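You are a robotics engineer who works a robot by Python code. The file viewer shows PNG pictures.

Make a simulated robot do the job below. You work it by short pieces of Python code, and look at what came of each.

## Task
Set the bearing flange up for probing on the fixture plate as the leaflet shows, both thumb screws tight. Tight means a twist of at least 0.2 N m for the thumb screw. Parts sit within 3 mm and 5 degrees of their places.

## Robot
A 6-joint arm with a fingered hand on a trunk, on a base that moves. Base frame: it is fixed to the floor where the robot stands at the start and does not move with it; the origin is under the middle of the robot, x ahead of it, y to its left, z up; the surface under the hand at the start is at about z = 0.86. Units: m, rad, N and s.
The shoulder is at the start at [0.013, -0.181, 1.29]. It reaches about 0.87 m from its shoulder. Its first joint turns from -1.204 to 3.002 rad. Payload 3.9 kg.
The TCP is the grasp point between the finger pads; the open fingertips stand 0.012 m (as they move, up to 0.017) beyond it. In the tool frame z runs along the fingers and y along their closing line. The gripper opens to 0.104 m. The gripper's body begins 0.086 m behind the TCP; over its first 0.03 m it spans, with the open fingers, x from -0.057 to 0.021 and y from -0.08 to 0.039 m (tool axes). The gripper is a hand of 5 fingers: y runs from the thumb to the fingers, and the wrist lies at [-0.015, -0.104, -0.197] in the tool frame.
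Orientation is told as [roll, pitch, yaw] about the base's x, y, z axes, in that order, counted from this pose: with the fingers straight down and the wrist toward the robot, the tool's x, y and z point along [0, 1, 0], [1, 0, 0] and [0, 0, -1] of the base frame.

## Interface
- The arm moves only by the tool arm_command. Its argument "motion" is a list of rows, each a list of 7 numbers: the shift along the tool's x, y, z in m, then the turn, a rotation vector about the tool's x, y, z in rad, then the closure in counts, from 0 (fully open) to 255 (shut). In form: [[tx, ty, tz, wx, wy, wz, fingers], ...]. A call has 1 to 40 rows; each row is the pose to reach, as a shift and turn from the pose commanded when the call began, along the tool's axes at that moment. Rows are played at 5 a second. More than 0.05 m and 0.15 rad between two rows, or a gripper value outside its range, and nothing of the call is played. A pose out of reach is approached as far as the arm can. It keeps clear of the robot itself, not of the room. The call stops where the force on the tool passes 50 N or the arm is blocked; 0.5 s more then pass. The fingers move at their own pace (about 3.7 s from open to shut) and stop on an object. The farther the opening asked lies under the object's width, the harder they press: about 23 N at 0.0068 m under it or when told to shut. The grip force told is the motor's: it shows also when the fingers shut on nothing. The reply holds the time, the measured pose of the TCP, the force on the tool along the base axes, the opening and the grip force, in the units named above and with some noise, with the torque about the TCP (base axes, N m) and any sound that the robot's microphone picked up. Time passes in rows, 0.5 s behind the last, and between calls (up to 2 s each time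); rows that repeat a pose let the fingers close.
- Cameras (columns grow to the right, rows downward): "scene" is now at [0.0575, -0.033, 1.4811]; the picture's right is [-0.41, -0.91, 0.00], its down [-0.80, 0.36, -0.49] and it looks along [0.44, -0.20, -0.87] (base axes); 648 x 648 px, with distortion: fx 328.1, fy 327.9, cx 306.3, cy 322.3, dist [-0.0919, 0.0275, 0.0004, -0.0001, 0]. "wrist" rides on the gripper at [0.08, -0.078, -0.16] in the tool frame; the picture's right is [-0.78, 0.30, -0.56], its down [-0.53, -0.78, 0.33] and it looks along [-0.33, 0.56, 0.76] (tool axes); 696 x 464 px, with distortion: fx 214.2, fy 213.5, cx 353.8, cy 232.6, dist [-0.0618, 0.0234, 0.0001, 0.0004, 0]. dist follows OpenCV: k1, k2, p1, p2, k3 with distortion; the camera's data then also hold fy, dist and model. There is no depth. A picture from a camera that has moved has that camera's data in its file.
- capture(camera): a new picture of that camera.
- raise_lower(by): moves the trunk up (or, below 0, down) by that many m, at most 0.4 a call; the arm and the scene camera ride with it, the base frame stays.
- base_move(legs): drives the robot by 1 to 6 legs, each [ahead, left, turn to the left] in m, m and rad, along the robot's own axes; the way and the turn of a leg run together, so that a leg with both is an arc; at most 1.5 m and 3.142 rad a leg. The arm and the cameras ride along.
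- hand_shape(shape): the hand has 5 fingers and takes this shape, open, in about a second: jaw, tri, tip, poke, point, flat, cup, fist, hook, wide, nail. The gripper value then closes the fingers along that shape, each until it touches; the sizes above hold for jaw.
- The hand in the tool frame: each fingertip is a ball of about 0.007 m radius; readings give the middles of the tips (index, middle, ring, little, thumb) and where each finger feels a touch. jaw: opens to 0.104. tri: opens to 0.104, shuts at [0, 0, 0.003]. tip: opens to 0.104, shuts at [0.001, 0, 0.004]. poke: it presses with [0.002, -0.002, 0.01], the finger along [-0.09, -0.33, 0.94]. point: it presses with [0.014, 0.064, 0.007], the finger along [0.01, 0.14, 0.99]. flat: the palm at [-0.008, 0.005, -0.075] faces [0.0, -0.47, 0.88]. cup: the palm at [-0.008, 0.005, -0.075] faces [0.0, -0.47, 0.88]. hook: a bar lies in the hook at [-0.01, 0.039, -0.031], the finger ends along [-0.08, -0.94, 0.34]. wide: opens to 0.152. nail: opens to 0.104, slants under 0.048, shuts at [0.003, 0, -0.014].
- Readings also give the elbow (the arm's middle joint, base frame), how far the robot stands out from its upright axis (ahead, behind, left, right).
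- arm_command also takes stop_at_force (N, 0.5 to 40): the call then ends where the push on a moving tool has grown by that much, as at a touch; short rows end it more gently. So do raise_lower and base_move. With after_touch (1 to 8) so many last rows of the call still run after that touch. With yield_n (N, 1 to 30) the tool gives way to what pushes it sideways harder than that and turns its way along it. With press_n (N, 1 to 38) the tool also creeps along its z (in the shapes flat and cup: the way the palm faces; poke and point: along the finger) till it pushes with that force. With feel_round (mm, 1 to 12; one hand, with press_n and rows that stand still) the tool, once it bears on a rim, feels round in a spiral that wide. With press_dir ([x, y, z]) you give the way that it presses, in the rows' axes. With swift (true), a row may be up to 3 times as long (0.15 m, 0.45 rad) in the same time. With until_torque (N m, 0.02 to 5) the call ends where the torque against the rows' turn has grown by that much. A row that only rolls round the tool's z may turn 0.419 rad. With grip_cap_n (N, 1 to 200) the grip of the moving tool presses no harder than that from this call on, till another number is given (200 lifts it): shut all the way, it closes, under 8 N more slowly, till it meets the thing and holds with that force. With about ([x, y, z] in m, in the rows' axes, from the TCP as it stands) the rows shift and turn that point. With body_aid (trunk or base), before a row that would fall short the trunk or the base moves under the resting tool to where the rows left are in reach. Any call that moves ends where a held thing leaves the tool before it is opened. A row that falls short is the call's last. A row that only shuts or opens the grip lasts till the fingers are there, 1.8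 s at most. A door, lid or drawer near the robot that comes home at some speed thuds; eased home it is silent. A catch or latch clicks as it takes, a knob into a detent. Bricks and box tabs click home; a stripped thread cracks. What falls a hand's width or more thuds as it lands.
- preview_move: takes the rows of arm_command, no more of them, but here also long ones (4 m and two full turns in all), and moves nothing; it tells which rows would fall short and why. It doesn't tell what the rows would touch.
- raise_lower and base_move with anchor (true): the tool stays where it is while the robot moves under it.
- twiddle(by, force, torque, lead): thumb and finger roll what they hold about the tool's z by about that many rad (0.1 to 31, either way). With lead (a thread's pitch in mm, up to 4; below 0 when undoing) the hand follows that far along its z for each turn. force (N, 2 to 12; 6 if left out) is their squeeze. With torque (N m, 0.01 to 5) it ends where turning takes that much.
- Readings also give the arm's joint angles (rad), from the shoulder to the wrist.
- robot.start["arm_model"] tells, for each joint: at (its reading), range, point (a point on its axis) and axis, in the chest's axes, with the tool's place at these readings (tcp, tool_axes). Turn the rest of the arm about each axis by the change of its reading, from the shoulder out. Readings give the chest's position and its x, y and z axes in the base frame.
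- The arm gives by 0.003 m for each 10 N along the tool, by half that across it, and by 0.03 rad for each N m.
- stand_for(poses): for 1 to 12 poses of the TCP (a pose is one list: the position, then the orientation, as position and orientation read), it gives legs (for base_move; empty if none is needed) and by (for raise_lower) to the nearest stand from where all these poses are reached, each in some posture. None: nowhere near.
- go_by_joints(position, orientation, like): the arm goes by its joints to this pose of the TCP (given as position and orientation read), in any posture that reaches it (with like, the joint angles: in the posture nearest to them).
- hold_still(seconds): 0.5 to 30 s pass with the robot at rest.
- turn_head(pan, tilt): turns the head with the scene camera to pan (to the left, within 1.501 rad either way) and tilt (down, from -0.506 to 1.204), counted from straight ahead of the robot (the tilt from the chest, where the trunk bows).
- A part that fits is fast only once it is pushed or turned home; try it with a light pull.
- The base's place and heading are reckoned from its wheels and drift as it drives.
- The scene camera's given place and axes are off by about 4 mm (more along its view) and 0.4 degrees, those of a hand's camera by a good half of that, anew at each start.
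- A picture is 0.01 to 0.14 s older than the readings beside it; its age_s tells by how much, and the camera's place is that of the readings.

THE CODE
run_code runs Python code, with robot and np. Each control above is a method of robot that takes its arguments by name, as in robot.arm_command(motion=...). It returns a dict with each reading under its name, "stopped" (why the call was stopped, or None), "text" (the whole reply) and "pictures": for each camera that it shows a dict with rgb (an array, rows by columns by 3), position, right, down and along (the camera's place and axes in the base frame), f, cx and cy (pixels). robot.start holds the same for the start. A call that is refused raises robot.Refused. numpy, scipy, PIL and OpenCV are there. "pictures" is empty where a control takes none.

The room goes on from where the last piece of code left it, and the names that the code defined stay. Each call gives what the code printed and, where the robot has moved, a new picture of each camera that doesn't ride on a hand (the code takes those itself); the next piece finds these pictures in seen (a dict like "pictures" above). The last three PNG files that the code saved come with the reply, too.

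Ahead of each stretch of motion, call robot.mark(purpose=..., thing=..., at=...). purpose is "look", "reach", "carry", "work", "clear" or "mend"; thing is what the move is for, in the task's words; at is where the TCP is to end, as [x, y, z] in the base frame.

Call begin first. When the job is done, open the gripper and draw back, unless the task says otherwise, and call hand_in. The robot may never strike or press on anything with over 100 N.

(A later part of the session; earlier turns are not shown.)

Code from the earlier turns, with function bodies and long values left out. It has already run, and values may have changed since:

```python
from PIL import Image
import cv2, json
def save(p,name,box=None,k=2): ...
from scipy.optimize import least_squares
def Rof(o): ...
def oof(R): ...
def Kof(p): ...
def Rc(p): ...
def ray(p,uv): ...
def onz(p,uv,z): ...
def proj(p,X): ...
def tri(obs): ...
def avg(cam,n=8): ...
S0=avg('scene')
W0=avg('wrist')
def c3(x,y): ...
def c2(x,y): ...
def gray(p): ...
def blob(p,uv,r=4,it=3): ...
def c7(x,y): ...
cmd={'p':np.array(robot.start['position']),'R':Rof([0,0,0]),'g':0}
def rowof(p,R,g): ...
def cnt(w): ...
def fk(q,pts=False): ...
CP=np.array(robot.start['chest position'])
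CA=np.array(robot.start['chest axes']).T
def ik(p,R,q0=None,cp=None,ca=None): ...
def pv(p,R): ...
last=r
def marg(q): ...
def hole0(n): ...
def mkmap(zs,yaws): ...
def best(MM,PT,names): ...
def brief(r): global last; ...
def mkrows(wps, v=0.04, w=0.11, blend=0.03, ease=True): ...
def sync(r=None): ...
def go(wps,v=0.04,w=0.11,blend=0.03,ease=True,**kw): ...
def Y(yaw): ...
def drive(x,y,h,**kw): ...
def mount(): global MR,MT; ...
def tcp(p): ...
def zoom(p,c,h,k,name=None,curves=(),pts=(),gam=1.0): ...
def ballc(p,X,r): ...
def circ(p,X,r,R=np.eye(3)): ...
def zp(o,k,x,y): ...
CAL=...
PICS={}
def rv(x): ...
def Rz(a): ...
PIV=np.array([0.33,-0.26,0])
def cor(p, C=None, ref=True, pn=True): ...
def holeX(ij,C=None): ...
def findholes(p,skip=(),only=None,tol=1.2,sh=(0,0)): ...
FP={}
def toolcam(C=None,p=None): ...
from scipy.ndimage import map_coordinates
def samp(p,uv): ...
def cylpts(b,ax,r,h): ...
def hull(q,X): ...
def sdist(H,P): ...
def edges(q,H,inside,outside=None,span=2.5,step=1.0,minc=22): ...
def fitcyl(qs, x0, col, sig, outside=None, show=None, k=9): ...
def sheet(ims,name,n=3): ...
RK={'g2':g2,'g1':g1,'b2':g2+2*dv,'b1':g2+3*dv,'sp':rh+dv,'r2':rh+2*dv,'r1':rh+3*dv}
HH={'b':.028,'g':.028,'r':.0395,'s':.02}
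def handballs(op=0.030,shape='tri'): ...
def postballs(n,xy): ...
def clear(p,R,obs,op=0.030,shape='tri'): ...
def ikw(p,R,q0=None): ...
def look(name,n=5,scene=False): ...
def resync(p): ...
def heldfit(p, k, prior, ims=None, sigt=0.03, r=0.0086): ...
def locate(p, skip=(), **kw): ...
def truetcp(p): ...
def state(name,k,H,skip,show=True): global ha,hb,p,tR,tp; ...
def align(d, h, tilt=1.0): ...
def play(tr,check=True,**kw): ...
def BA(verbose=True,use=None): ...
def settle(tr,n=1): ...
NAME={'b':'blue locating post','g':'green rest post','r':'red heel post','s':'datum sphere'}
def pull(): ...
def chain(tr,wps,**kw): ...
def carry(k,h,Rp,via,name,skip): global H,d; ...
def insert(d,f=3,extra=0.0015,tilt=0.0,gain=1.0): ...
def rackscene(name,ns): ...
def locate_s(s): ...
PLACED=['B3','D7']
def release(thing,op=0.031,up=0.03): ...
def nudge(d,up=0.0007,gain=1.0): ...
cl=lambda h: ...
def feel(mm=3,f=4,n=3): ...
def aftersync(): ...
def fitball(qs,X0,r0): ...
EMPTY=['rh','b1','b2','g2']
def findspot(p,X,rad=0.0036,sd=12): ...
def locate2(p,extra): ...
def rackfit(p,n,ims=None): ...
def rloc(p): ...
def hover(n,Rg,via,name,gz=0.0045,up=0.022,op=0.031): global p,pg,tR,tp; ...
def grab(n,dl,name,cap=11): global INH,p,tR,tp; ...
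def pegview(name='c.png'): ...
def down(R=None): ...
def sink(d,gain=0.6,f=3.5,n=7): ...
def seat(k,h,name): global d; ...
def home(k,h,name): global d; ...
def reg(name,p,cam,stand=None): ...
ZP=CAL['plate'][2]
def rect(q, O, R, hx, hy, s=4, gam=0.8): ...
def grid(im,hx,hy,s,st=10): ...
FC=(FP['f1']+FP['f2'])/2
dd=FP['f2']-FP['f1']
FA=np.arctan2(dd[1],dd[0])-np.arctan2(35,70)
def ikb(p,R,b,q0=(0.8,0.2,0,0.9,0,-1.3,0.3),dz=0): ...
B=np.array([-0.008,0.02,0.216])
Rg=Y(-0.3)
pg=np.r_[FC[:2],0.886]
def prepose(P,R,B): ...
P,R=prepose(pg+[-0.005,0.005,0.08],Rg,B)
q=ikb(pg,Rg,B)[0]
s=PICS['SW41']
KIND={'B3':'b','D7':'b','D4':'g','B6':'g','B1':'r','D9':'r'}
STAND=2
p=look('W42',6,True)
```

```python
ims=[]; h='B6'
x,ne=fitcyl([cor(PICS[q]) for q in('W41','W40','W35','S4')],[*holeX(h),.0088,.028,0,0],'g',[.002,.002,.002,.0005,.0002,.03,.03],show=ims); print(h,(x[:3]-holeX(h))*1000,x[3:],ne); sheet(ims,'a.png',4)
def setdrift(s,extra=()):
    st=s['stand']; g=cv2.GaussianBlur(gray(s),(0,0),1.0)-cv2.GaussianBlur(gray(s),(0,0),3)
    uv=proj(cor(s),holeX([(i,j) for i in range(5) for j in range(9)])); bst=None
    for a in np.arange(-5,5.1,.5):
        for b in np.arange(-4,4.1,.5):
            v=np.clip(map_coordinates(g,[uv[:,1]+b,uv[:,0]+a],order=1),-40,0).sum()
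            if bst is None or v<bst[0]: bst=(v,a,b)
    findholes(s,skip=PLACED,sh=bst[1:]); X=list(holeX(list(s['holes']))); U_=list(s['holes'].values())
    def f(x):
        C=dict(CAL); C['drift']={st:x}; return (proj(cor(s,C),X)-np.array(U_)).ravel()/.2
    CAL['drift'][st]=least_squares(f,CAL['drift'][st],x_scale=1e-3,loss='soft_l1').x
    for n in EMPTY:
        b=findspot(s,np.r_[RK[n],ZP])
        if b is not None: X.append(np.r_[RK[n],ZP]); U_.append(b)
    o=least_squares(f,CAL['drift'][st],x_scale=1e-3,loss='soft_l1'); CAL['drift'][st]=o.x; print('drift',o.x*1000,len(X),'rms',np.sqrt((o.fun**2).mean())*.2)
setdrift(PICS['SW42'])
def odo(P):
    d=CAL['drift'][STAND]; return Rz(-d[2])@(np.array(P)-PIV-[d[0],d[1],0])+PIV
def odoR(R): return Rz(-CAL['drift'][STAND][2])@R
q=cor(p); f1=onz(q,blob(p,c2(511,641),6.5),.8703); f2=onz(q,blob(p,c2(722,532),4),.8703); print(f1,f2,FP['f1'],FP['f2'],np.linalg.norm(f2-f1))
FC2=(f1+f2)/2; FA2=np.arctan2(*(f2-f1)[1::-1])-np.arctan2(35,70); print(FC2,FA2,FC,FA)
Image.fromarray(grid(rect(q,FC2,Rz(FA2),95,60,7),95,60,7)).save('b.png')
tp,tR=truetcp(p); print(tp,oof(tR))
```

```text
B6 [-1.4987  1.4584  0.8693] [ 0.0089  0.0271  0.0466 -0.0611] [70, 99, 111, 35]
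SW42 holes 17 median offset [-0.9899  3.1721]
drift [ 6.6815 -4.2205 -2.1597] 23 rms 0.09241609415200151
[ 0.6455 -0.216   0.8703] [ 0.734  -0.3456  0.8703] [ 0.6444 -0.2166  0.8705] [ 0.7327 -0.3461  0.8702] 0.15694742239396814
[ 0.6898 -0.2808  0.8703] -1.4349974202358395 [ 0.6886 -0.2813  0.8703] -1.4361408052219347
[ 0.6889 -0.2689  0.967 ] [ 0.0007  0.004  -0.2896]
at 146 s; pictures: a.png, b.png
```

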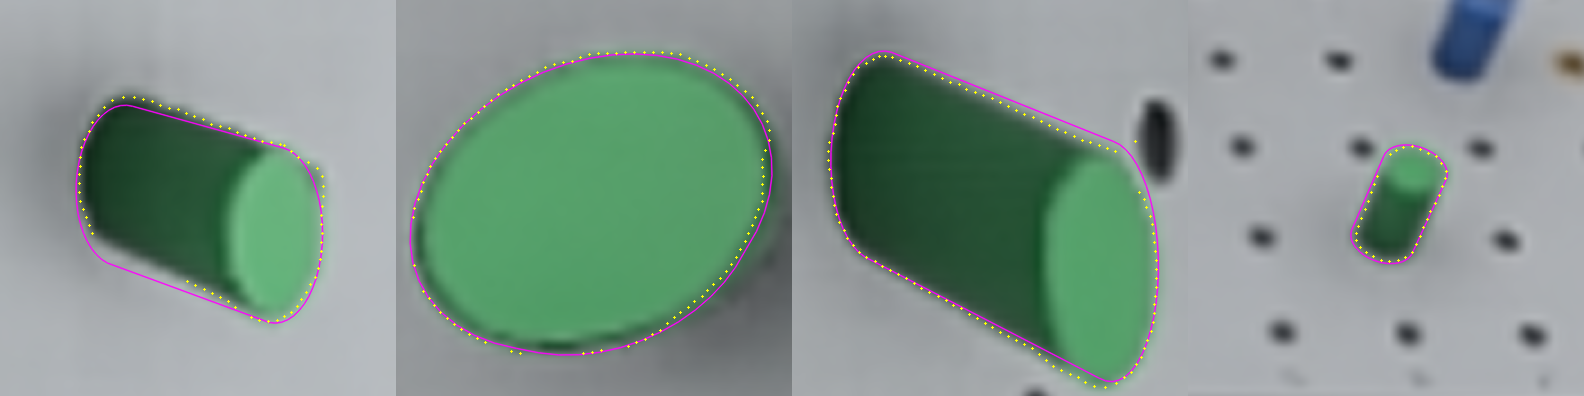

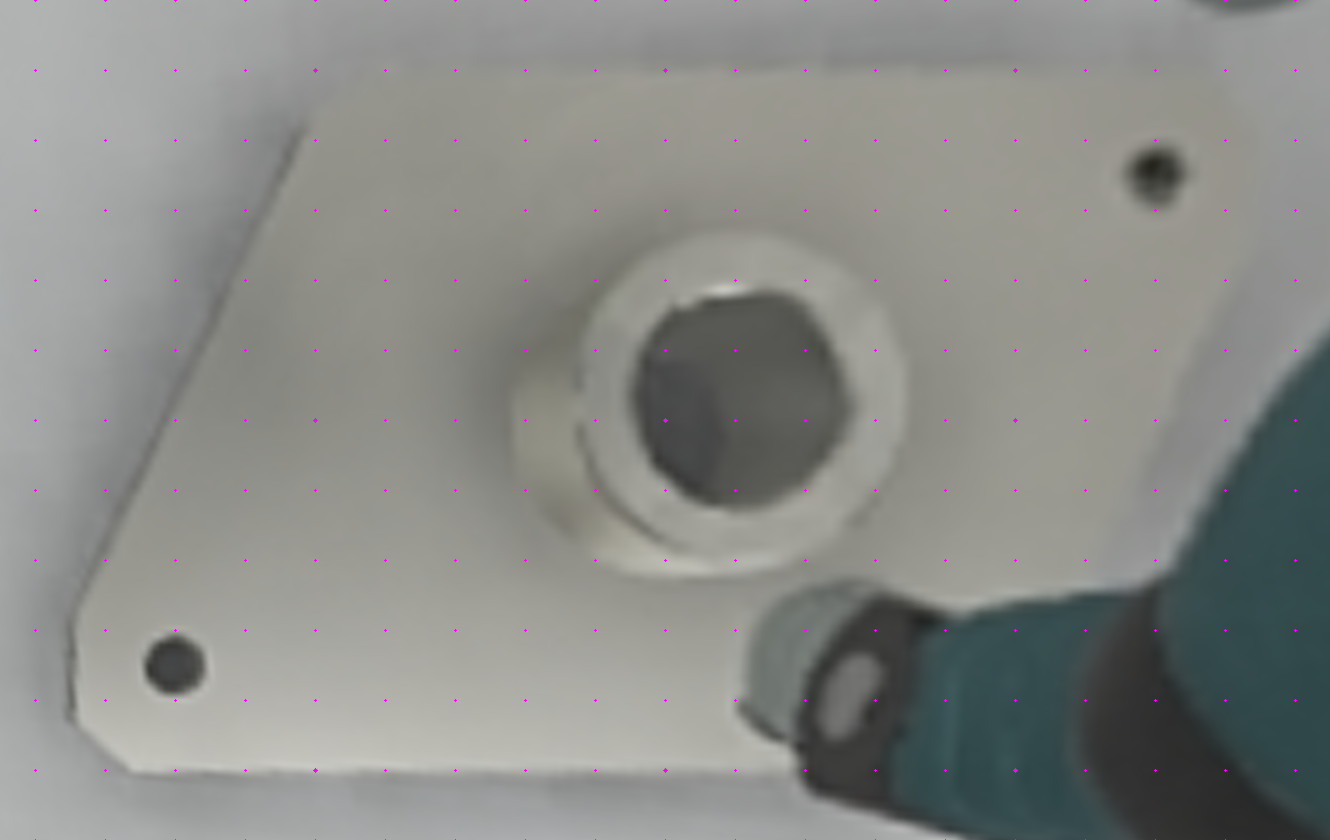

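```python
findholes(PICS['S4'],skip=PLACED); locate_s(PICS['S4'])
for h in('B6','D7'):
    x,ne=fitcyl([cor(PICS[q]) for q in('W41','S4')],[*holeX(h),.0088,.028,0,0],KIND[h],[.0004,.0004,.002,.0005,.0002,.05,.05]); print(h,(x[:3]-holeX(h))*1000,x[3:],ne)
Rg=Y(-0.3); pg=np.r_[FC2[:2],0.886]-Rg[:,1]*0.0005
cmd['p']=cmd['p']+[.001,0,-.001]
Ro=odoR(Rg); po=odo(pg)
r=play(mkrows([(po+[0,0,.05],Ro,None),(po+[0,0,.028],None,None)],v=.025)+[(po+[0,0,.023],Ro,cmd['g']),(po+[0,0,.02],Ro,cmd['g'])])
p=look('W43',5); q=cor(p); tp,tR=truetcp(p)
f1=onz(q,blob(p,proj(q,f1),8,6),.8703); f2=onz(q,blob(p,proj(q,f2),4.5,6),.8703); print(f1,f2,np.linalg.norm(f2-f1))
FC2=(f1+f2)/2; FA2=np.arctan2(*(f2-f1)[1::-1])-np.arctan2(35,70); print(FC2,FA2,'rel',(FC2-tp)*1000)
Image.fromarray(grid(rect(q,FC2,Rz(FA2),95,60,7),95,60,7)).save('b.png')
```

```text
S4 holes 33 median offset [0.0682 0.0507]
B6 [-0.2593 -0.0699  0.0055] [ 0.0087  0.0279  0.0041 -0.0016] [81, 37]
D7 [-0.2233 -0.2193 -0.0611] [ 0.0087  0.0278 -0.0053  0.0038] [63, 35]
time: 147.9 | position: [0.6813, -0.2767, 0.9078] | orientation: [0.003, 0.005, -0.298] | wrist_force: [-0.2, 0.1, 0.6] | moment: [-0.01, 0.0, 0.0] | grip_width: 0.0604 | grip_force: 0.2 | joint angles: [0.661, 0.344, 0.0, 1.103, 0.042, -1.175, 0.393] | joints allow a turn about the tool's z of: [1.047, -1.047]
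W43 tcp [ 0.6812 -0.2755  0.9056] [ 0.0009  0.0072 -0.2979] cmd [ 0.6826 -0.2756  0.906 ] [ 0.      0.     -0.2978]
Traceback (most recent call last):
  File "code59", line 10, in <module>
    f1=onz(q,blob(p,proj(q,f1),8,6),.8703); f2=onz(q,blob(p,proj(q,f2),4.5,6),.8703); print(f1,f2,np.linalg.norm(f2-f1))
  File "code2", line 18, in onz
    d=ray(p,uv); o=np.array(p['position']); t=(z-o[2])/d[:,2]
  File "code2", line 13, in ray
    uv=np.array(uv,float).reshape(-1,1,2)
ValueError: cannot reshape array of size 1 into shape (1,2)
at 148 s; pictures: scene
```

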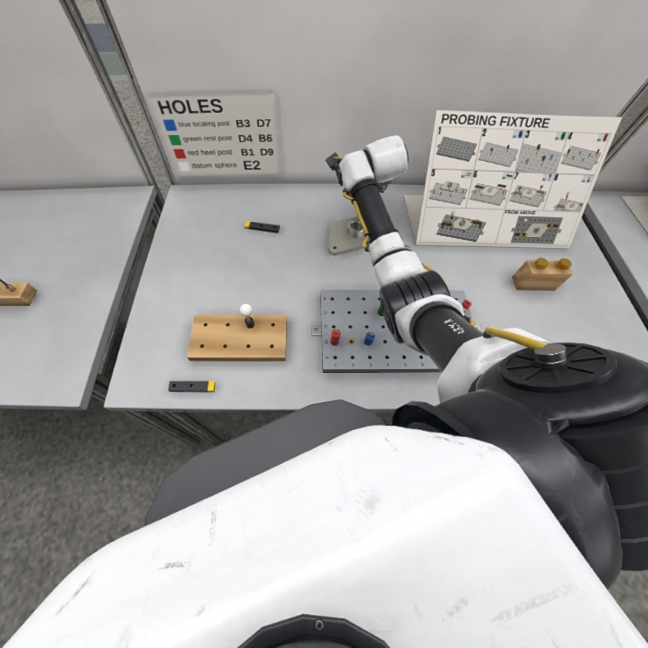

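```python
s=reg('SW43',avg('scene',6),'scene'); save(p,'w.png',None,2)
sheet([zoom(PICS['SW42'],(365,205),65,5,gam=.8),zoom(s,(365,205),65,5,gam=.8)],'a.png',2); print(last['text'])
```

```text
time: 147.9
position: [0.6813, -0.2767, 0.9078]
orientation: [0.003, 0.005, -0.298]
wrist_force: [-0.2, 0.1, 0.6]
moment: [-0.01, 0.0, 0.0]
grip_width: 0.0604
grip_force: 0.2
shape: tri
fingertips: [[0.0089, 0.0377, 0.0042], [-0.0087, 0.0378, 0.0046], [-0.0256, -0.0072, -0.0561], [-0.0368, -0.0087, -0.0621], [0.0, -0.0397, 0.0027]]
joint angles: [0.661, 0.344, 0.0, 1.103, 0.042, -1.175, 0.393]
elbow: [0.2693, -0.2088, 1.0605]
joints allow a turn about the tool's z of: [1.047, -1.047]
trunk travel left (down, up): [-0.392, 0.065]
robot x, y, heading: [-0.0134, 0.0266, 0.226]
stands out: [0.67, 0.3, 0.289, 0.515]
chest position: [-0.0365, 0.0153, 1.2896]
chest axes: [[0.9741, 0.2256, -0.0138], [-0.2256, 0.9742, 0.0031], [0.0142, 0.0001, 0.9999]]
head pan, tilt: [-0.426, 1.049]
at 148 s; pictures: w.png, a.png
```

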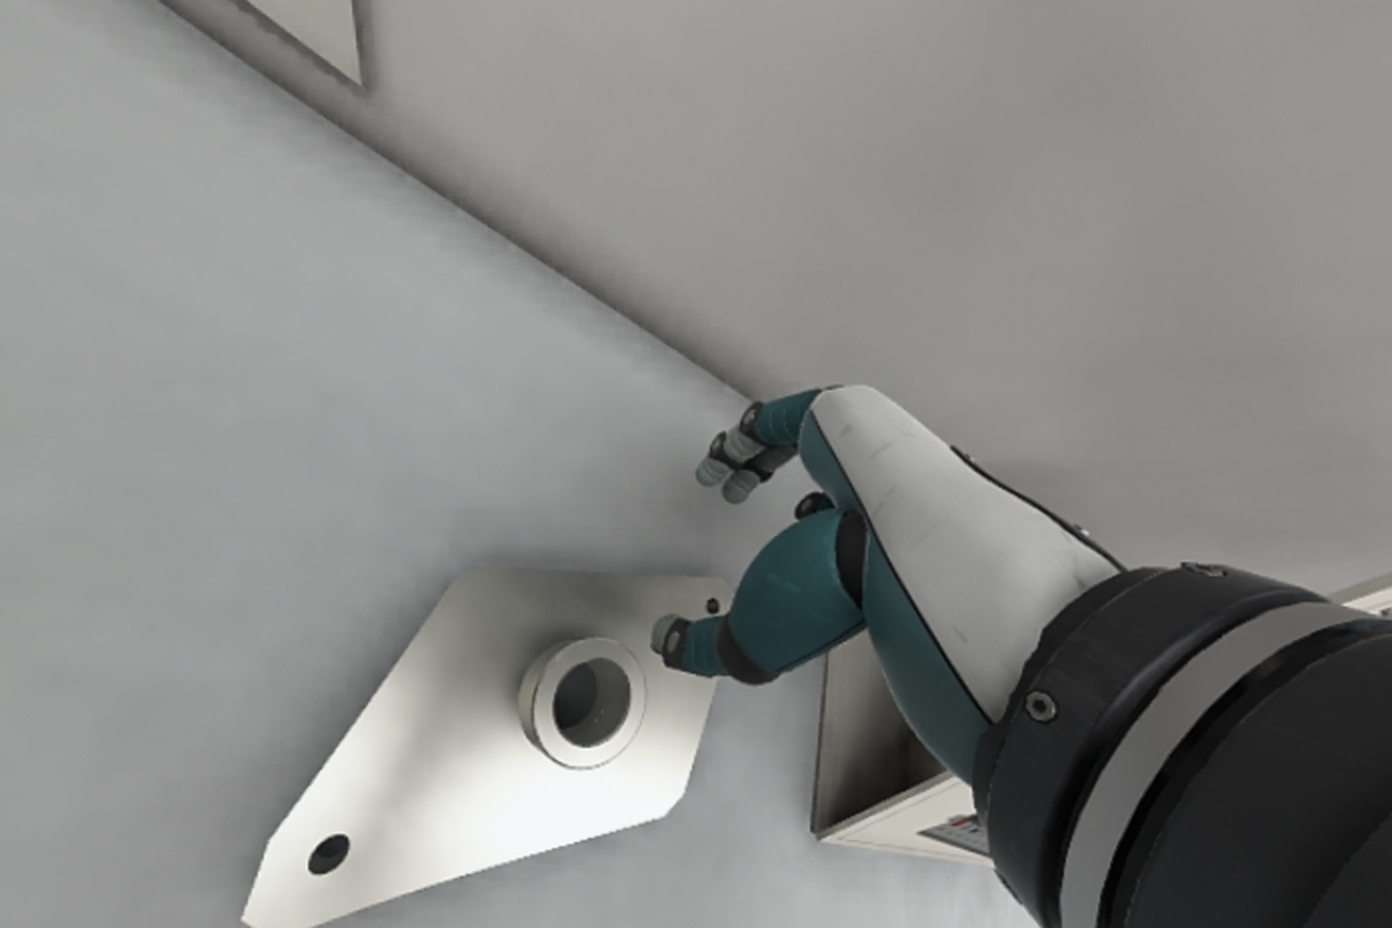

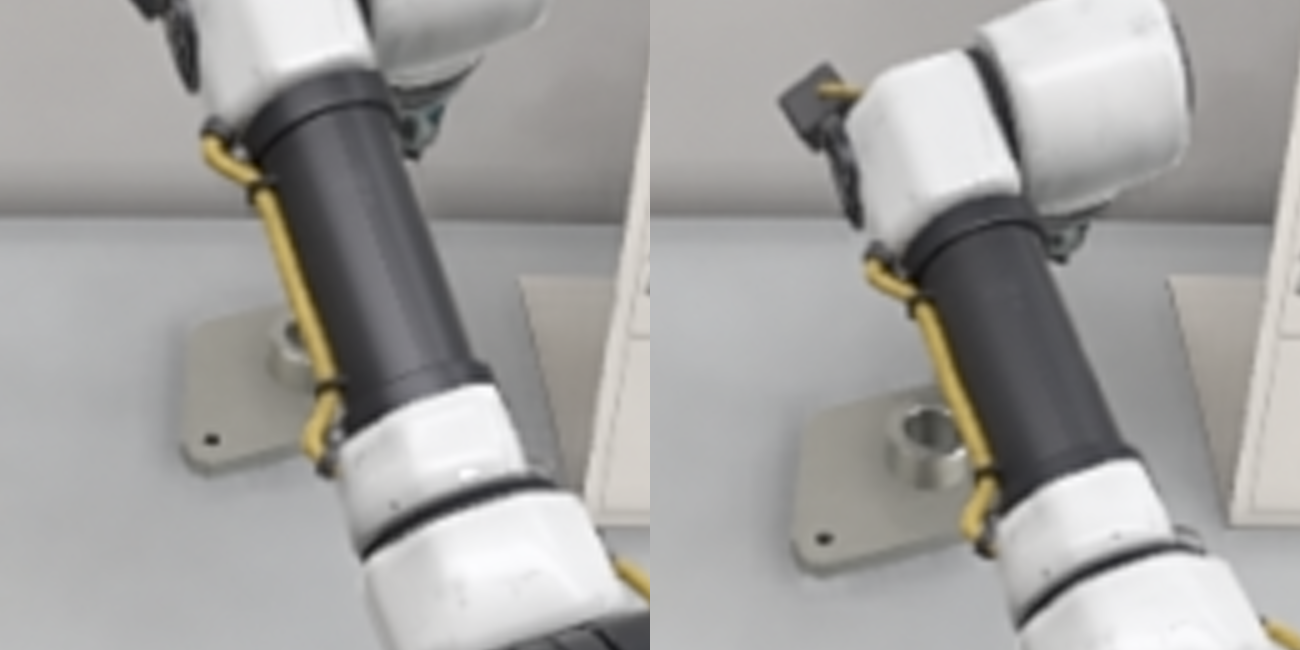

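```python
f1=onz(q,blob(p,c2(329,854),15,6),.8703); f2=onz(q,blob(p,c2(712,605),5,6),.8703); print(f1,f2,np.linalg.norm(f2-f1))
print('scene',onz(cor(s),zp((300,140),5,824-650,539),.8703))
FC2=(f1+f2)/2; FA2=np.arctan2(*(f2-f1)[1::-1])-np.arctan2(35,70); print(FC2,FA2,'rel',(FC2-tp)*1000)
pg=np.r_[FC2[:2],0.886]-Rg[:,1]*0.0005; po=odo(pg)+[.001,0,0]
robot.mark(purpose='reach',thing='bearing flange',at=list(po))
r=play(mkrows([(cmd['p']+[-.012,.005,.014],Ro,None),(po+[0.004,0,.036],None,None),(po+[0,0,.027],None,None)],v=.025)+[(po+[0,0,.023],Ro,cmd['g']),(po+[0,0,.02],Ro,cmd['g'])])
p=look('W44',5); q=cor(p); tp,tR=truetcp(p)
Image.fromarray(grid(rect(q,FC2,Rz(FA2),95,60,7),95,60,7)).save('b.png'); print((FC2-tp)*1000)
```

```text
[ 0.5822 -0.18    0.8703] [ 0.6682 -0.311   0.8703] 0.15672200300066164
scene [ 0.5825 -0.1806  0.8703]
[ 0.6252 -0.2455  0.8703] -1.4532127875426157 rel [-62.6161  35.0349 -35.2696]
time: 149.8 | position: [0.6167, -0.2421, 0.9079] | orientation: [0.0, 0.003, -0.3] | wrist_force: [1.3, 0.0, -0.9] | moment: [0.04, 0.0, -0.03] | grip_width: 0.0604 | grip_force: 0.0 | joint angles: [0.431, 0.314, 0.0, 1.491, 0.003, -1.34, 0.48] | joints allow a turn about the tool's z of: [1.745, -1.745]
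W44 tcp [ 0.6179 -0.2412  0.9069] [ 0.0011  0.0016 -0.2971] cmd [ 0.619  -0.2405  0.906 ] [ 0.      0.     -0.2978]
[  0.5519   0.5776 -36.5855]
at 150 s; pictures: scene, b.png
```

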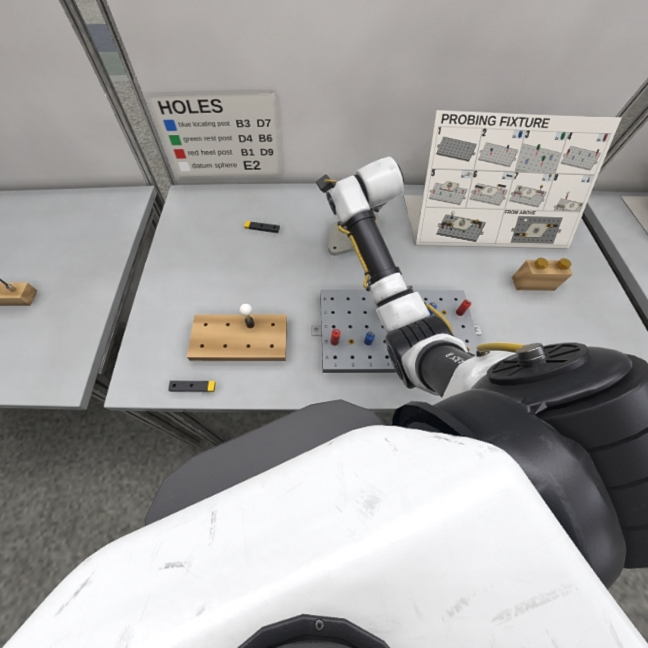

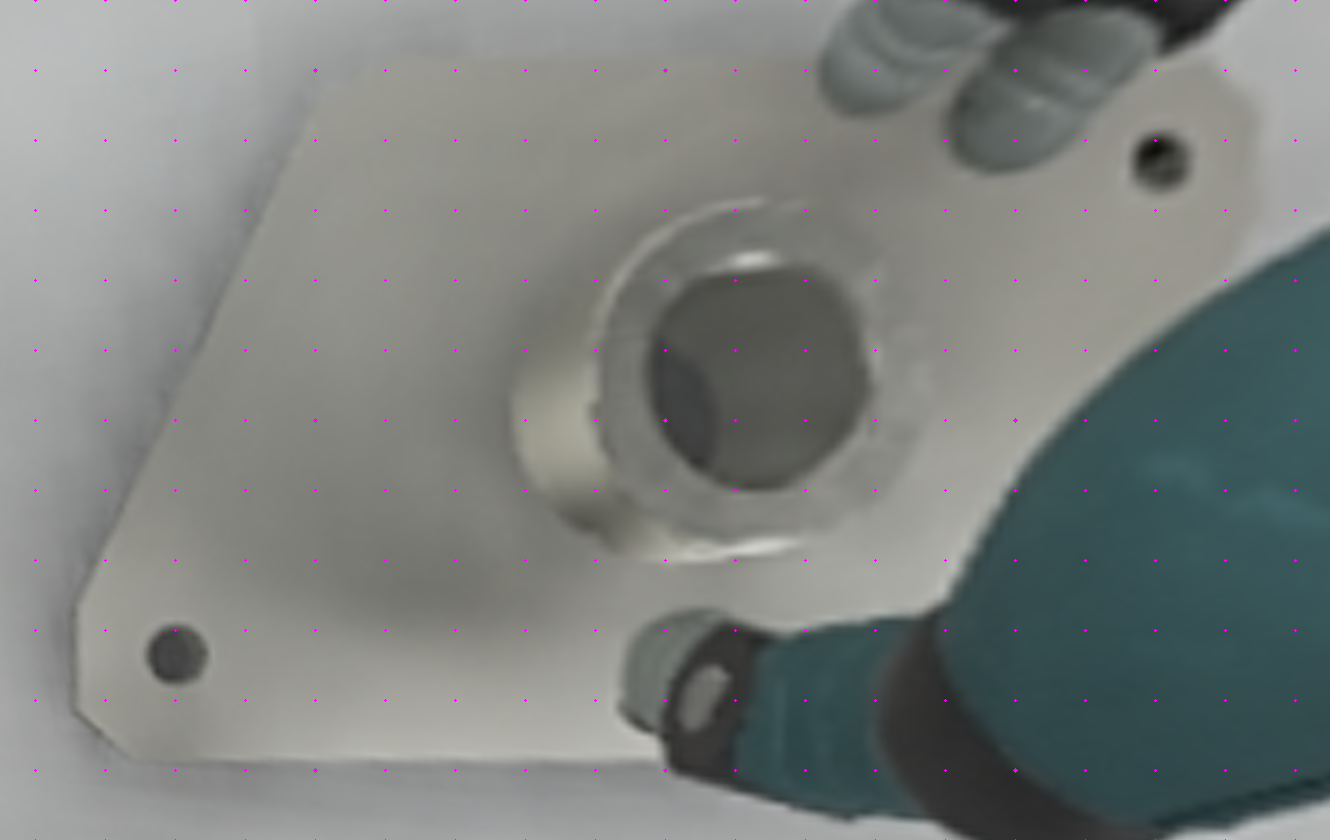

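```python
f1=onz(q,blob(p,proj(q,f1),8,6),.8703); f2=onz(q,blob(p,proj(q,f2),4.5,6),.8703); print(f1,f2,np.linalg.norm(f2-f1))
FC2=(f1+f2)/2; FA2=np.arctan2(*(f2-f1)[1::-1])-np.arctan2(35,70); print(FC2,FA2,'rel',(FC2-tp)*1000)
tc=toolcam(p=p); pts=[proj(tc,Y(y).T@(f2-np.r_[FC2[:2],.886])) for y in(-0.5,-0.4,-0.3,-0.2,-0.1)]; print(np.array(pts))
HB=handballs(0.041); zoom(p,(380,260),(50,50),9,'a.png',[ballc(tc,b[:3],b[3]) for b in HB[24:48:3]],pts,gam=.8);
```

```text
[ 0.5835 -0.18    0.8703] [ 0.6703 -0.3113  0.8703] 0.15742074395625189
[ 0.6269 -0.2456  0.8703] -1.4503174648078843 rel [  2.278    0.4328 -36.5855]
[[385.9892 237.7758]
 [389.4381 243.5008]
 [392.5078 249.4885]
 [395.1838 255.7149]
 [397.4506 262.1561]]
a.png origin 330 210 k 9
at 150 s; pictures: a.png
```

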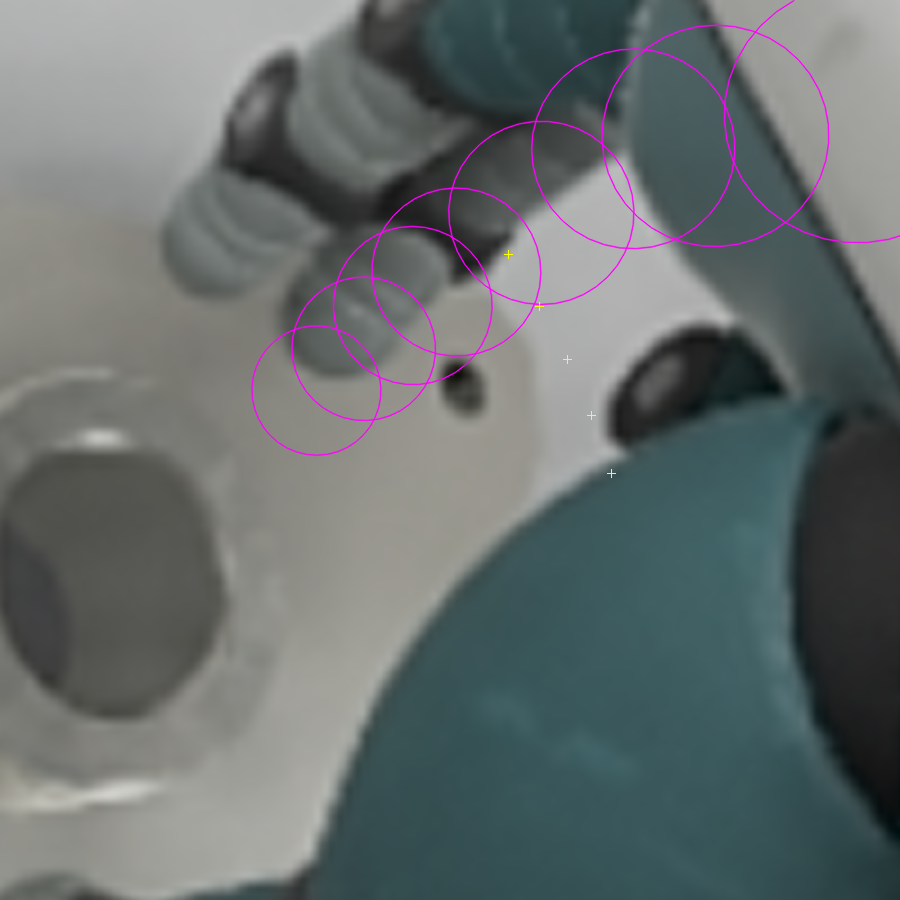

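```python
tg=cmd['p']+[0.0012,0.0005,-0.0205]
r=play(mkrows([(tg,None,None)],v=0.009)+[(tg,Ro,255),(tg,Ro,255)],grip_cap_n=16); print(r['fingertips'])
p=look('W45',5); q=cor(p); tp,tR=truetcp(p)
Image.fromarray(grid(rect(q,FC2,Rz(FA2),95,60,6),95,60,6)).save('a.png')
u1=blob(p,proj(q,f1),9,6); u2=blob(p,proj(q,f2),4,6); print(u1,u2)
if 0.035<r['grip_width']<0.048:
    robot.mark(purpose='carry',thing='bearing flange',at=list(holeX('C5')+[0,0,0.054]))
    r=play([(tg+[0,0,z],Ro,255) for z in(.003,.009,.02,.038,.06,.08,.095,.102)]); print(r['fingertips'])
    p=look('W46',5); save(p,'w.png',(130,170,450,400),4)
```

```text
time: 152.9 | position: [0.6193, -0.2405, 0.8873] | orientation: [0.0, 0.0, -0.296] | wrist_force: [0.5, 0.1, -0.1] | mean force: [0.12, -0.32, -0.03] | moment: [-0.02, -0.01, 0.0] | grip_width: 0.0373 | grip_force: 11.1 | touch: [[0.008, 0.0207, 0.0039], [-0.0067, 0.0202, 0.0037], -, -, [0.0006, -0.0228, 0.0031]] | joint angles: [0.424, 0.3, 0.0, 1.436, -0.012, -1.278, 0.485] | joints allow a turn about the tool's z of: [1.571, -1.745]
[[0.0077, 0.0251, 0.0033], [-0.0071, 0.0236, 0.0044], [-0.0252, -0.0067, -0.0608], [-0.0363, -0.008, -0.0676], [0.0006, -0.0274, 0.0027]]
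W45 tcp [ 0.6196 -0.2408  0.887 ] [-0.0004  0.0041 -0.2981] cmd [ 0.6202 -0.24    0.8855] [ 0.      0.     -0.2978]
[259.0495 318.5166] [393.206 249.908]
time: 154.9 | position: [0.6173, -0.2399, 0.9878] | orientation: [0.0, 0.003, -0.298] | wrist_force: [-0.2, -0.1, -4.6] | moment: [0.03, 0.02, 0.01] | grip_width: 0.0352 | grip_force: 15.7 | touch: [[0.0077, 0.0201, 0.0042], [-0.0081, 0.0194, 0.0039], -, -, [0.0015, -0.0219, 0.0033]] | joint angles: [0.531, 0.347, 0.0, 1.614, 0.038, -1.559, 0.452] | joints allow a turn about the tool's z of: [1.92, -1.92]
[[0.0084, 0.0251, 0.0042], [-0.0088, 0.0238, 0.0038], [-0.0251, -0.005, -0.0648], [-0.037, -0.0062, -0.0702], [0.0006, -0.0274, 0.0027]]
W46 tcp [ 0.6186 -0.2413  0.9864] [-0.0001  0.0027 -0.2974] cmd [ 0.6202 -0.24    0.9875] [ 0.      0.     -0.2978]
at 155 s; pictures: scene, a.png, w.png
```

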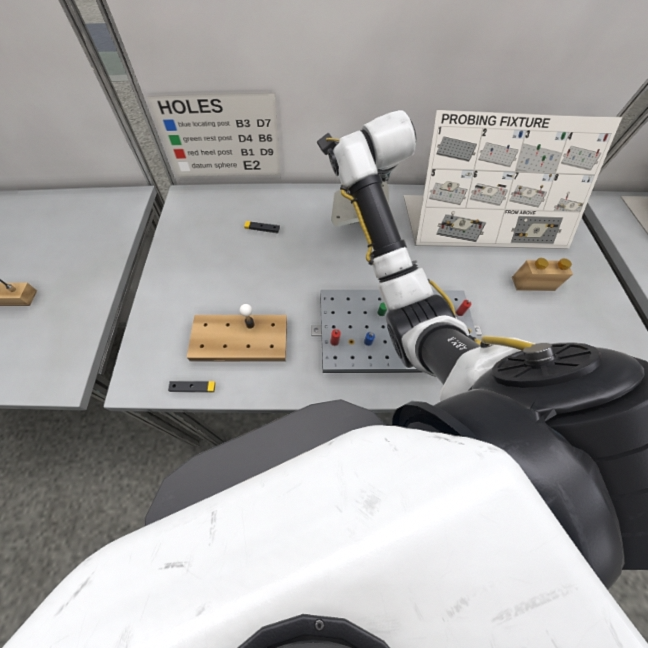

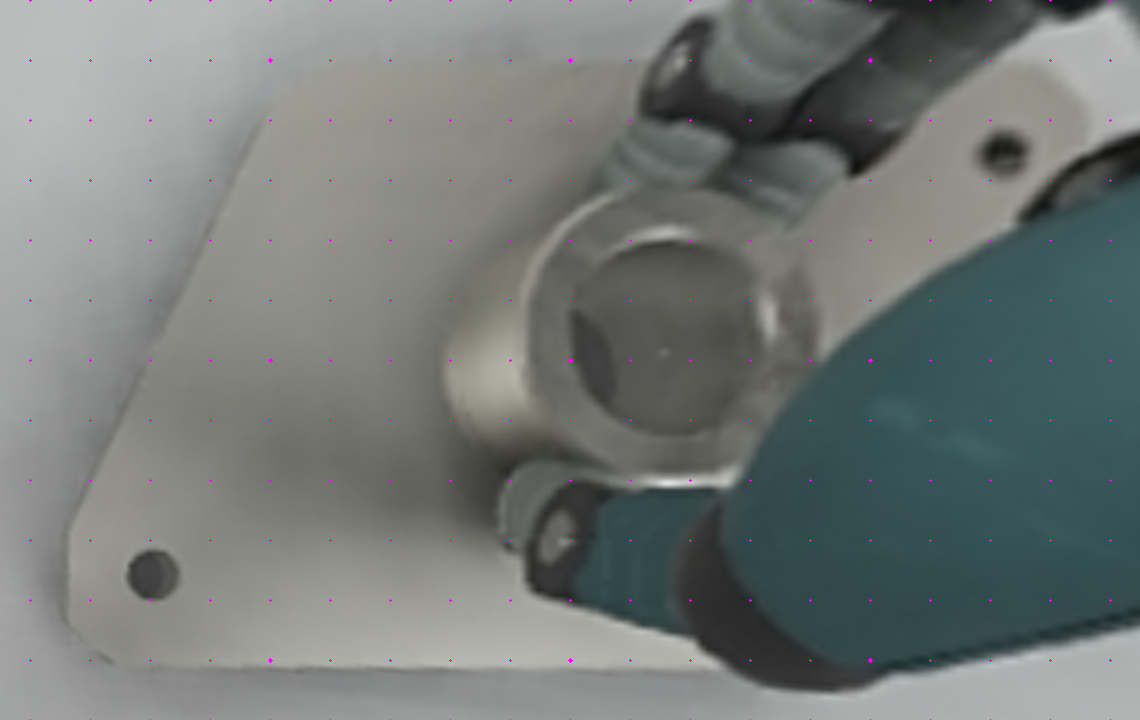

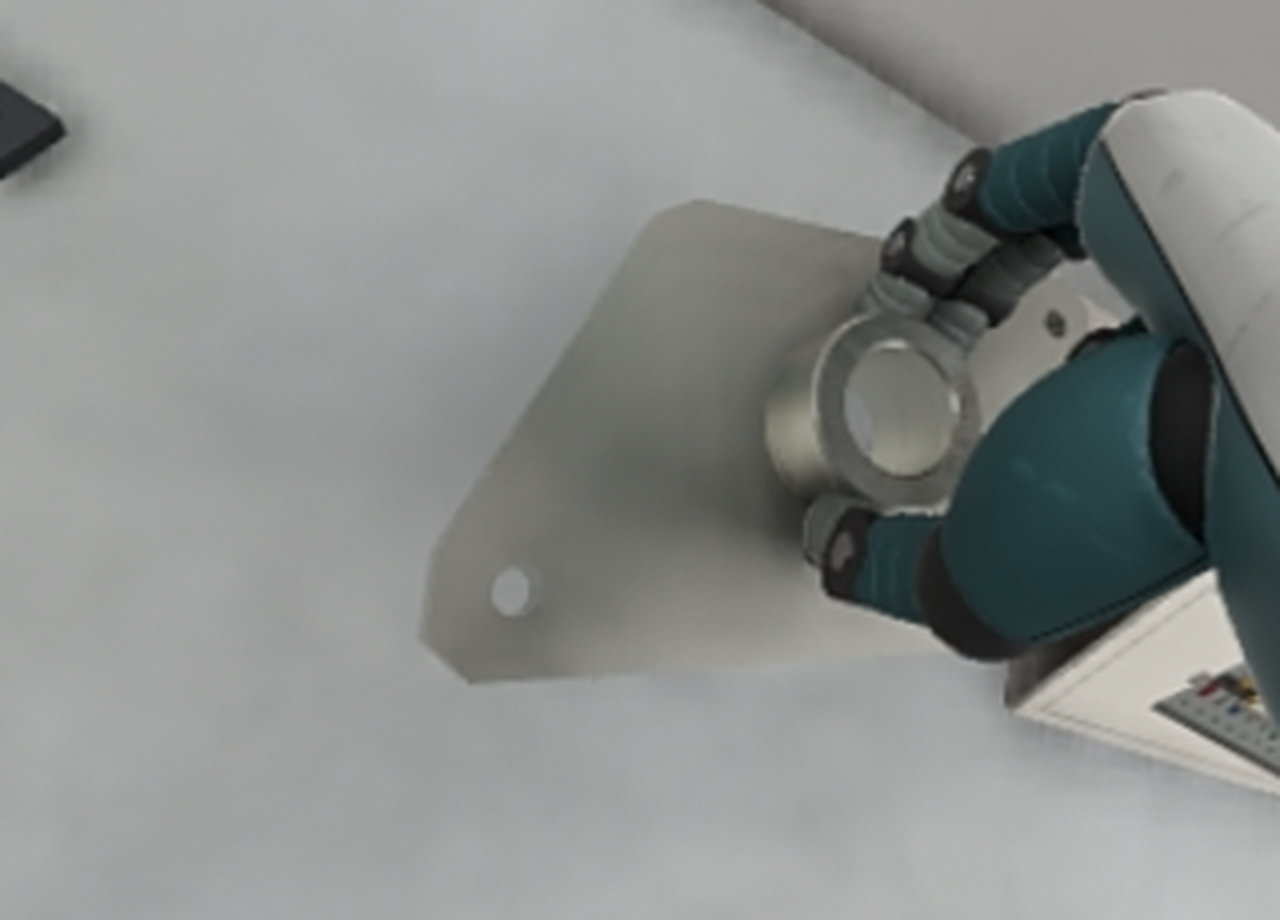

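```python
def gedge(p,P,N,span=2.5,ming=4):
    o=np.arange(-span-1,span+1.01,.25); C=samp(p,P[:,None]+o[None,:,None]*N[:,None])
    C=np.concatenate([C.mean(2,keepdims=True),1.5*(C[...,:1]-C[...,2:])],2)
    G=np.linalg.norm(C[:,6:]-C[:,:-6],axis=2); oo=o[3:-3]; out=np.full(len(P),np.nan)
    for k in range(len(P)):
        i=G[k].argmax()
        if 0<i<len(oo)-1 and G[k,i]>ming:
            w=np.clip(G[k]-0.6*G[k,i],0,None)*(abs(oo-oo[i])<1.6); out[k]=(w*oo).sum()/w.sum()
    return out
def seg(a,b,n,z=0):
    a,b=np.array(a,float),np.array(b,float); P=np.linspace(a,b,n); return np.c_[P,np.full(n,z)]/1000,np.tile(np.r_[(b-a)/np.linalg.norm(b-a),0],(n,1))
def arc(c,r,n,z=0,a0=0,a1=2*np.pi):
    t=np.linspace(a0,a1,n,endpoint=False); return np.c_[c[0]+r*np.cos(t),c[1]+r*np.sin(t),np.full(n,z)]/1000,np.c_[-np.sin(t),np.cos(t),0*t]
def fitmodel(q,model,t0,R0_,sig,spans=(4,2.5,1.5),show=None,bias=None,ming=4):
    X=np.vstack([m[0] for m in model]); T_=np.vstack([m[1] for m in model]); gi=np.concatenate([[i]*len(m[0]) for i,m in enumerate(model)])
    if bias is not None: X=X+np.array(bias)[gi][:,None]*np.cross(T_,[0,0,1])/1000
    x=np.zeros(6); sig=np.array(sig,float); pose=lambda x:(t0+R0_@x[:3],R0_@rv(x[3:]))
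    for sp in spans:
        t,R=pose(x); P=proj(q,X@R.T+t); D=proj(q,(X+1e-4*T_)@R.T+t)-P; N=np.c_[-D[:,1],D[:,0]]; N/=np.linalg.norm(N,axis=1)[:,None]
        o=gedge(q,P,N,sp,ming); ok=~np.isnan(o); E=P+N*o[:,None]
        def f(x):
            t,R=pose(x); return np.r_[((E-proj(q,X@R.T+t))*N).sum(1)[ok]/0.4,x/sig]
        s=least_squares(f,x,x_scale=sig,loss='cauchy'); x=s.x
    res=s.fun[:-6]*.4; t,R=pose(x)
    print('fit dx',(x*1000).round(1),'res',[(int((gi[ok]==i).sum()),float(np.median(res[gi[ok]==i]).round(2))) if (gi[ok]==i).any() else None for i in range(len(model))])
    if show:
        P=proj(q,X@R.T+t); c=(P.min(0)+P.max(0))/2; h=np.ceil((P.max(0)-P.min(0))/2+10); k=min(10,int(1300/2/h.max()))
        im=zoom(q,c,h,k,None,[P[gi==i] for i in range(len(model))],gam=.75)
        for a in E[ok]: cv2.circle(im,(int((a[0]-int(c[0]-h[0])+.5)*k),int((a[1]-int(c[1]-h[1])+.5)*k)),1,(255,255,0),-1)
        Image.fromarray(im).save(show)
    return t,R
FM=[seg((-72,-50),(10,-50),20),seg((-51.5,38),(-83,-25),20),seg((5,50),(-38,50),14),seg((-84.7,-31),(-84.7,-39),4),seg((-83,-43.3),(-78,-48.3),4),arc((-70,-35),4.25,24),arc((70,35),4.25,16),arc((0,0),14.2,24,21)]
tc=toolcam(p=PICS['W45']); t0=tR.T@(FC2-tp); R0f=tR.T@Rz(FA2)
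ft0,fR0=fitmodel(tc,FM,t0,R0f,[.003,.003,.001,.003,.003,.03],show='a.png'); print(ft0*1000,fR0[:,2])
ft1,fR1=fitmodel(toolcam(p=PICS['W46']),FM,ft0,fR0,[.002,.002,.002,.05,.05,.03],show='b.png'); print(ft1*1000,fR1[:,2])
C5=holeX('C5'); res=[]
for th in(0.2,0.3,0.4):
    for bx in np.arange(-0.36,-0.22,0.02):
        for by in np.arange(0.08,0.30,0.02):
            b=(bx,by,th)
            m=[ikb([.297,.18,.868],Y(-.2),b,(0.4,0,0,1.3,-.3,-1.2,.4))[1]]
            if m[0]<0.05: continue
            m+=[ikb([.297,.18,.96],Y(-.2),b,(0.4,0,0,1.3,-.3,-1.2,.4))[1]]+[ikb([*C5[:2],z],Y(-.62),b,(0.4,0.8,0,1.2,.5,-1.1,.5))[1] for z in(.93,.987)]
            res.append((min(m),*b,*m))
res.sort(reverse=True); print(np.array(res[:6]))
```

```text
fit dx [ 0.4 -1.2  1.7  3.8  0.8 -3.9] res [(20, 0.02), (19, 0.51), (14, 0.01), (4, -1.18), (4, 0.53), (24, -0.03), (16, -0.28), (24, -0.1)]
[-0.6284 -0.2761 15.0128] [-0.0027 -0.0073 -1.    ]
fit dx [ -0.3   0.3   0.  -22.2  -8.5 -10.4] res [(20, -0.16), (20, 0.23), (14, -0.11), (4, 0.04), (4, 0.45), (15, -0.26), (16, -0.13), (23, 0.16)]
[-0.2402 -0.1365 14.9864] [ 0.014   0.0097 -0.9999]
[[ 0.2253 -0.32    0.28    0.4     0.252   0.3037  0.2261  0.2253]
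 [ 0.2068 -0.32    0.26    0.4     0.2068  0.2494  0.2597  0.227 ]
 [ 0.1983 -0.34    0.24    0.4     0.1983  0.2326  0.2287  0.2763]
 [ 0.1949 -0.34    0.26    0.4     0.2385  0.2803  0.1949  0.2461]
 [ 0.1911 -0.36    0.22    0.4     0.1956  0.2229  0.1911  0.2406]
 [ 0.1639 -0.32    0.24    0.4     0.1639  0.1983  0.2881  0.238 ]]
at 155 s; pictures: a.png, b.png
```

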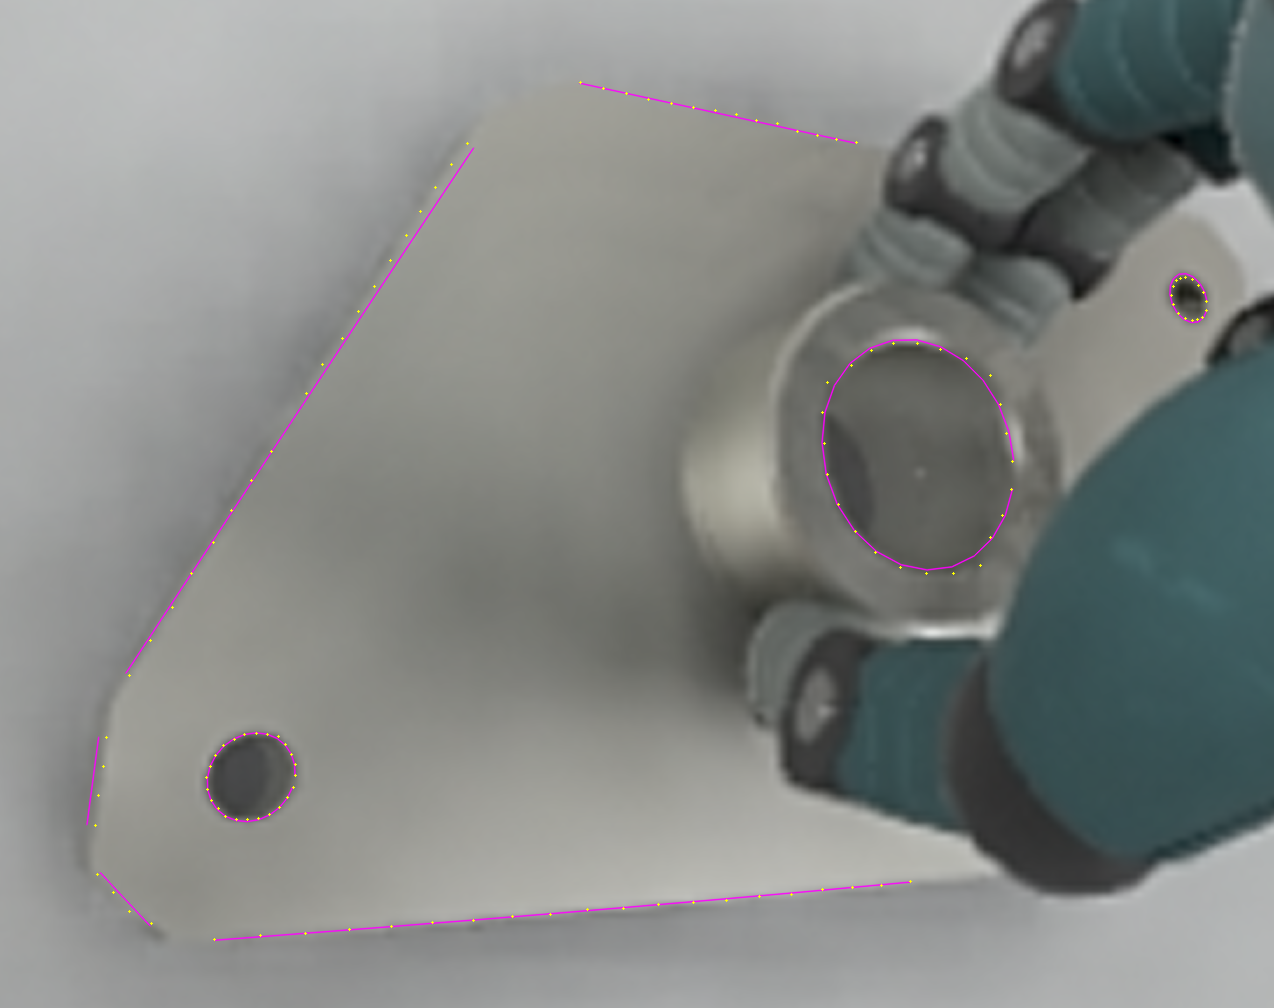

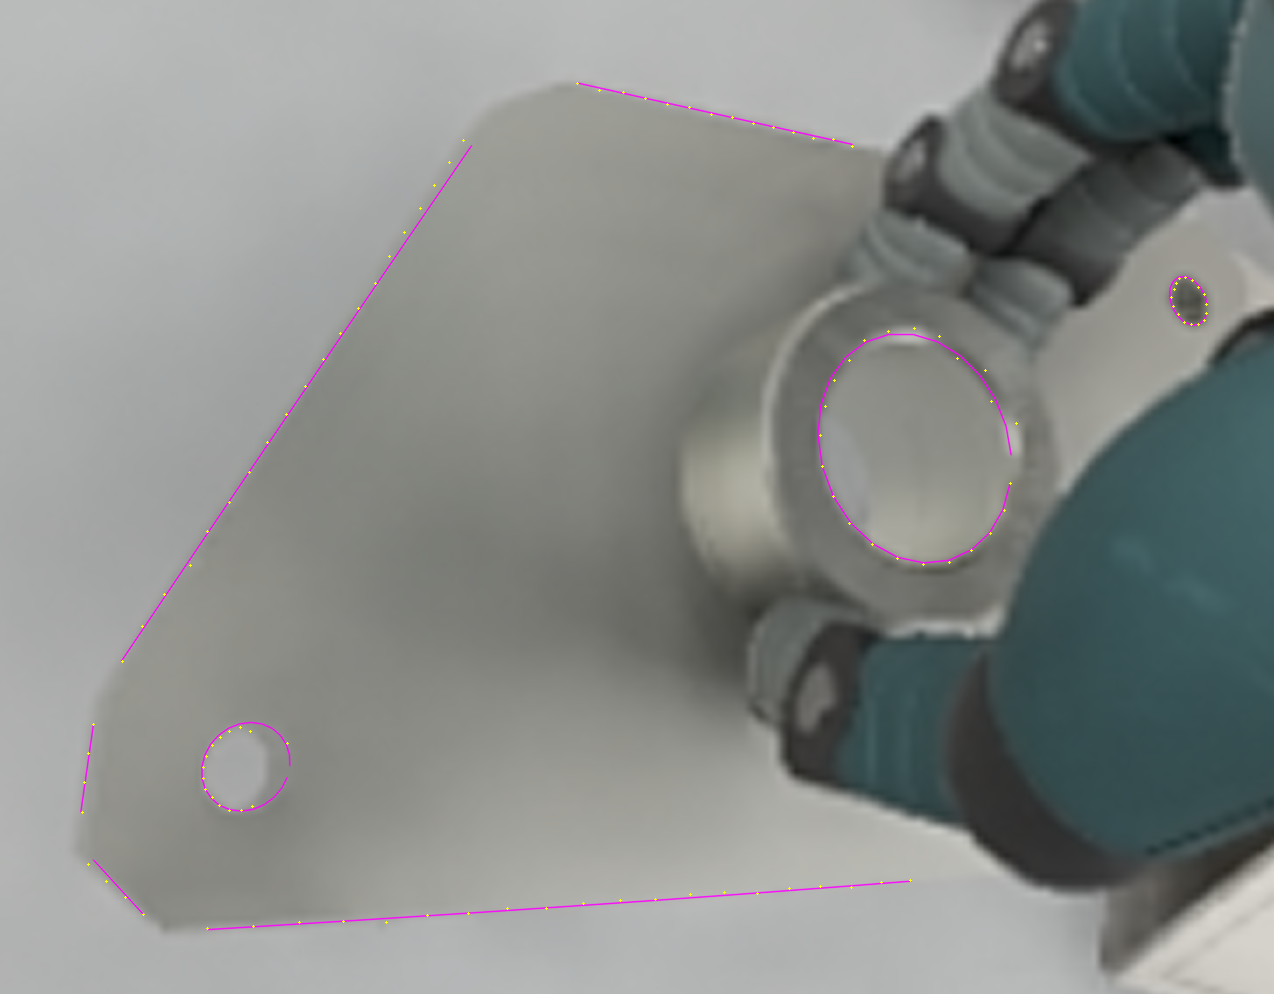

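```python
b=np.array(last['robot x, y, heading']); dxy=odo(C5)[:2]-np.array(last['position'])[:2]; print(dxy)
r=drive(b[0]+dxy[0]-0.003,b[1]+dxy[1],b[2]); CAL['drift'][3]=CAL['drift'][2].copy(); STAND=3
p=look('W47',5,True); setdrift(PICS['SW47']); save(p,'w.png',(130,130,480,464),3)
FM=[seg((-72,-50),(10,-50),20),seg((-52.6,38.3),(-82.9,-25),20),seg((5,50),(-38,50),14),seg((-84.7,-31),(-84.7,-39),4),seg((-83.3,-43.6),(-78.1,-48.4),4),arc((-70,-35),3.85,10,-.5,np.pi*.62,np.pi*1.45),arc((70,35),4.1,16),arc((0,0),14.2,24,21)]
ft1,fR1=fitmodel(toolcam(p=p),FM,ft1,fR1,[.002,.002,.002,.05,.05,.03]); print(ft1*1000,fR1[:,2])
```

```text
[-0.2891 -0.0144]
time: 157.6 | position: [0.3368, -0.2556, 0.9859] | orientation: [0.0, 0.002, -0.297] | wrist_force: [-0.2, -0.5, -5.6] | moment: [0.02, 0.0, 0.0] | grip_width: 0.035 | grip_force: 16.3 | touch: [[0.0076, 0.02, 0.0037], [-0.0075, 0.0201, 0.0041], -, -, [0.0005, -0.0209, 0.0031]] | joint angles: [0.532, 0.344, 0.0, 1.611, 0.035, -1.557, 0.452]
[-0.2994, 0.0109, 0.227] None
W47 tcp [ 0.3365 -0.2552  0.9858] [-0.0005  0.0063 -0.2979] cmd [ 0.3368 -0.2556  0.9859] [ 0.     0.002 -0.297]
SW47 holes 19 median offset [-1.325  -2.1967]
drift [-1.4971 -5.614  -6.2594] 25 rms 0.08723983442206268
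fit dx [ 0.6 -0.2 -0.9 23.7  1.9  6.2] res [(20, 0.06), (19, 0.02), (14, -0.04), (4, -1.18), (4, -0.32), (10, 0.36), (16, -0.12), (23, 0.45)]
[-0.8883 -0.1298 15.8447] [ 0.0028 -0.0113 -0.9999]
at 158 s; pictures: scene, w.png
```

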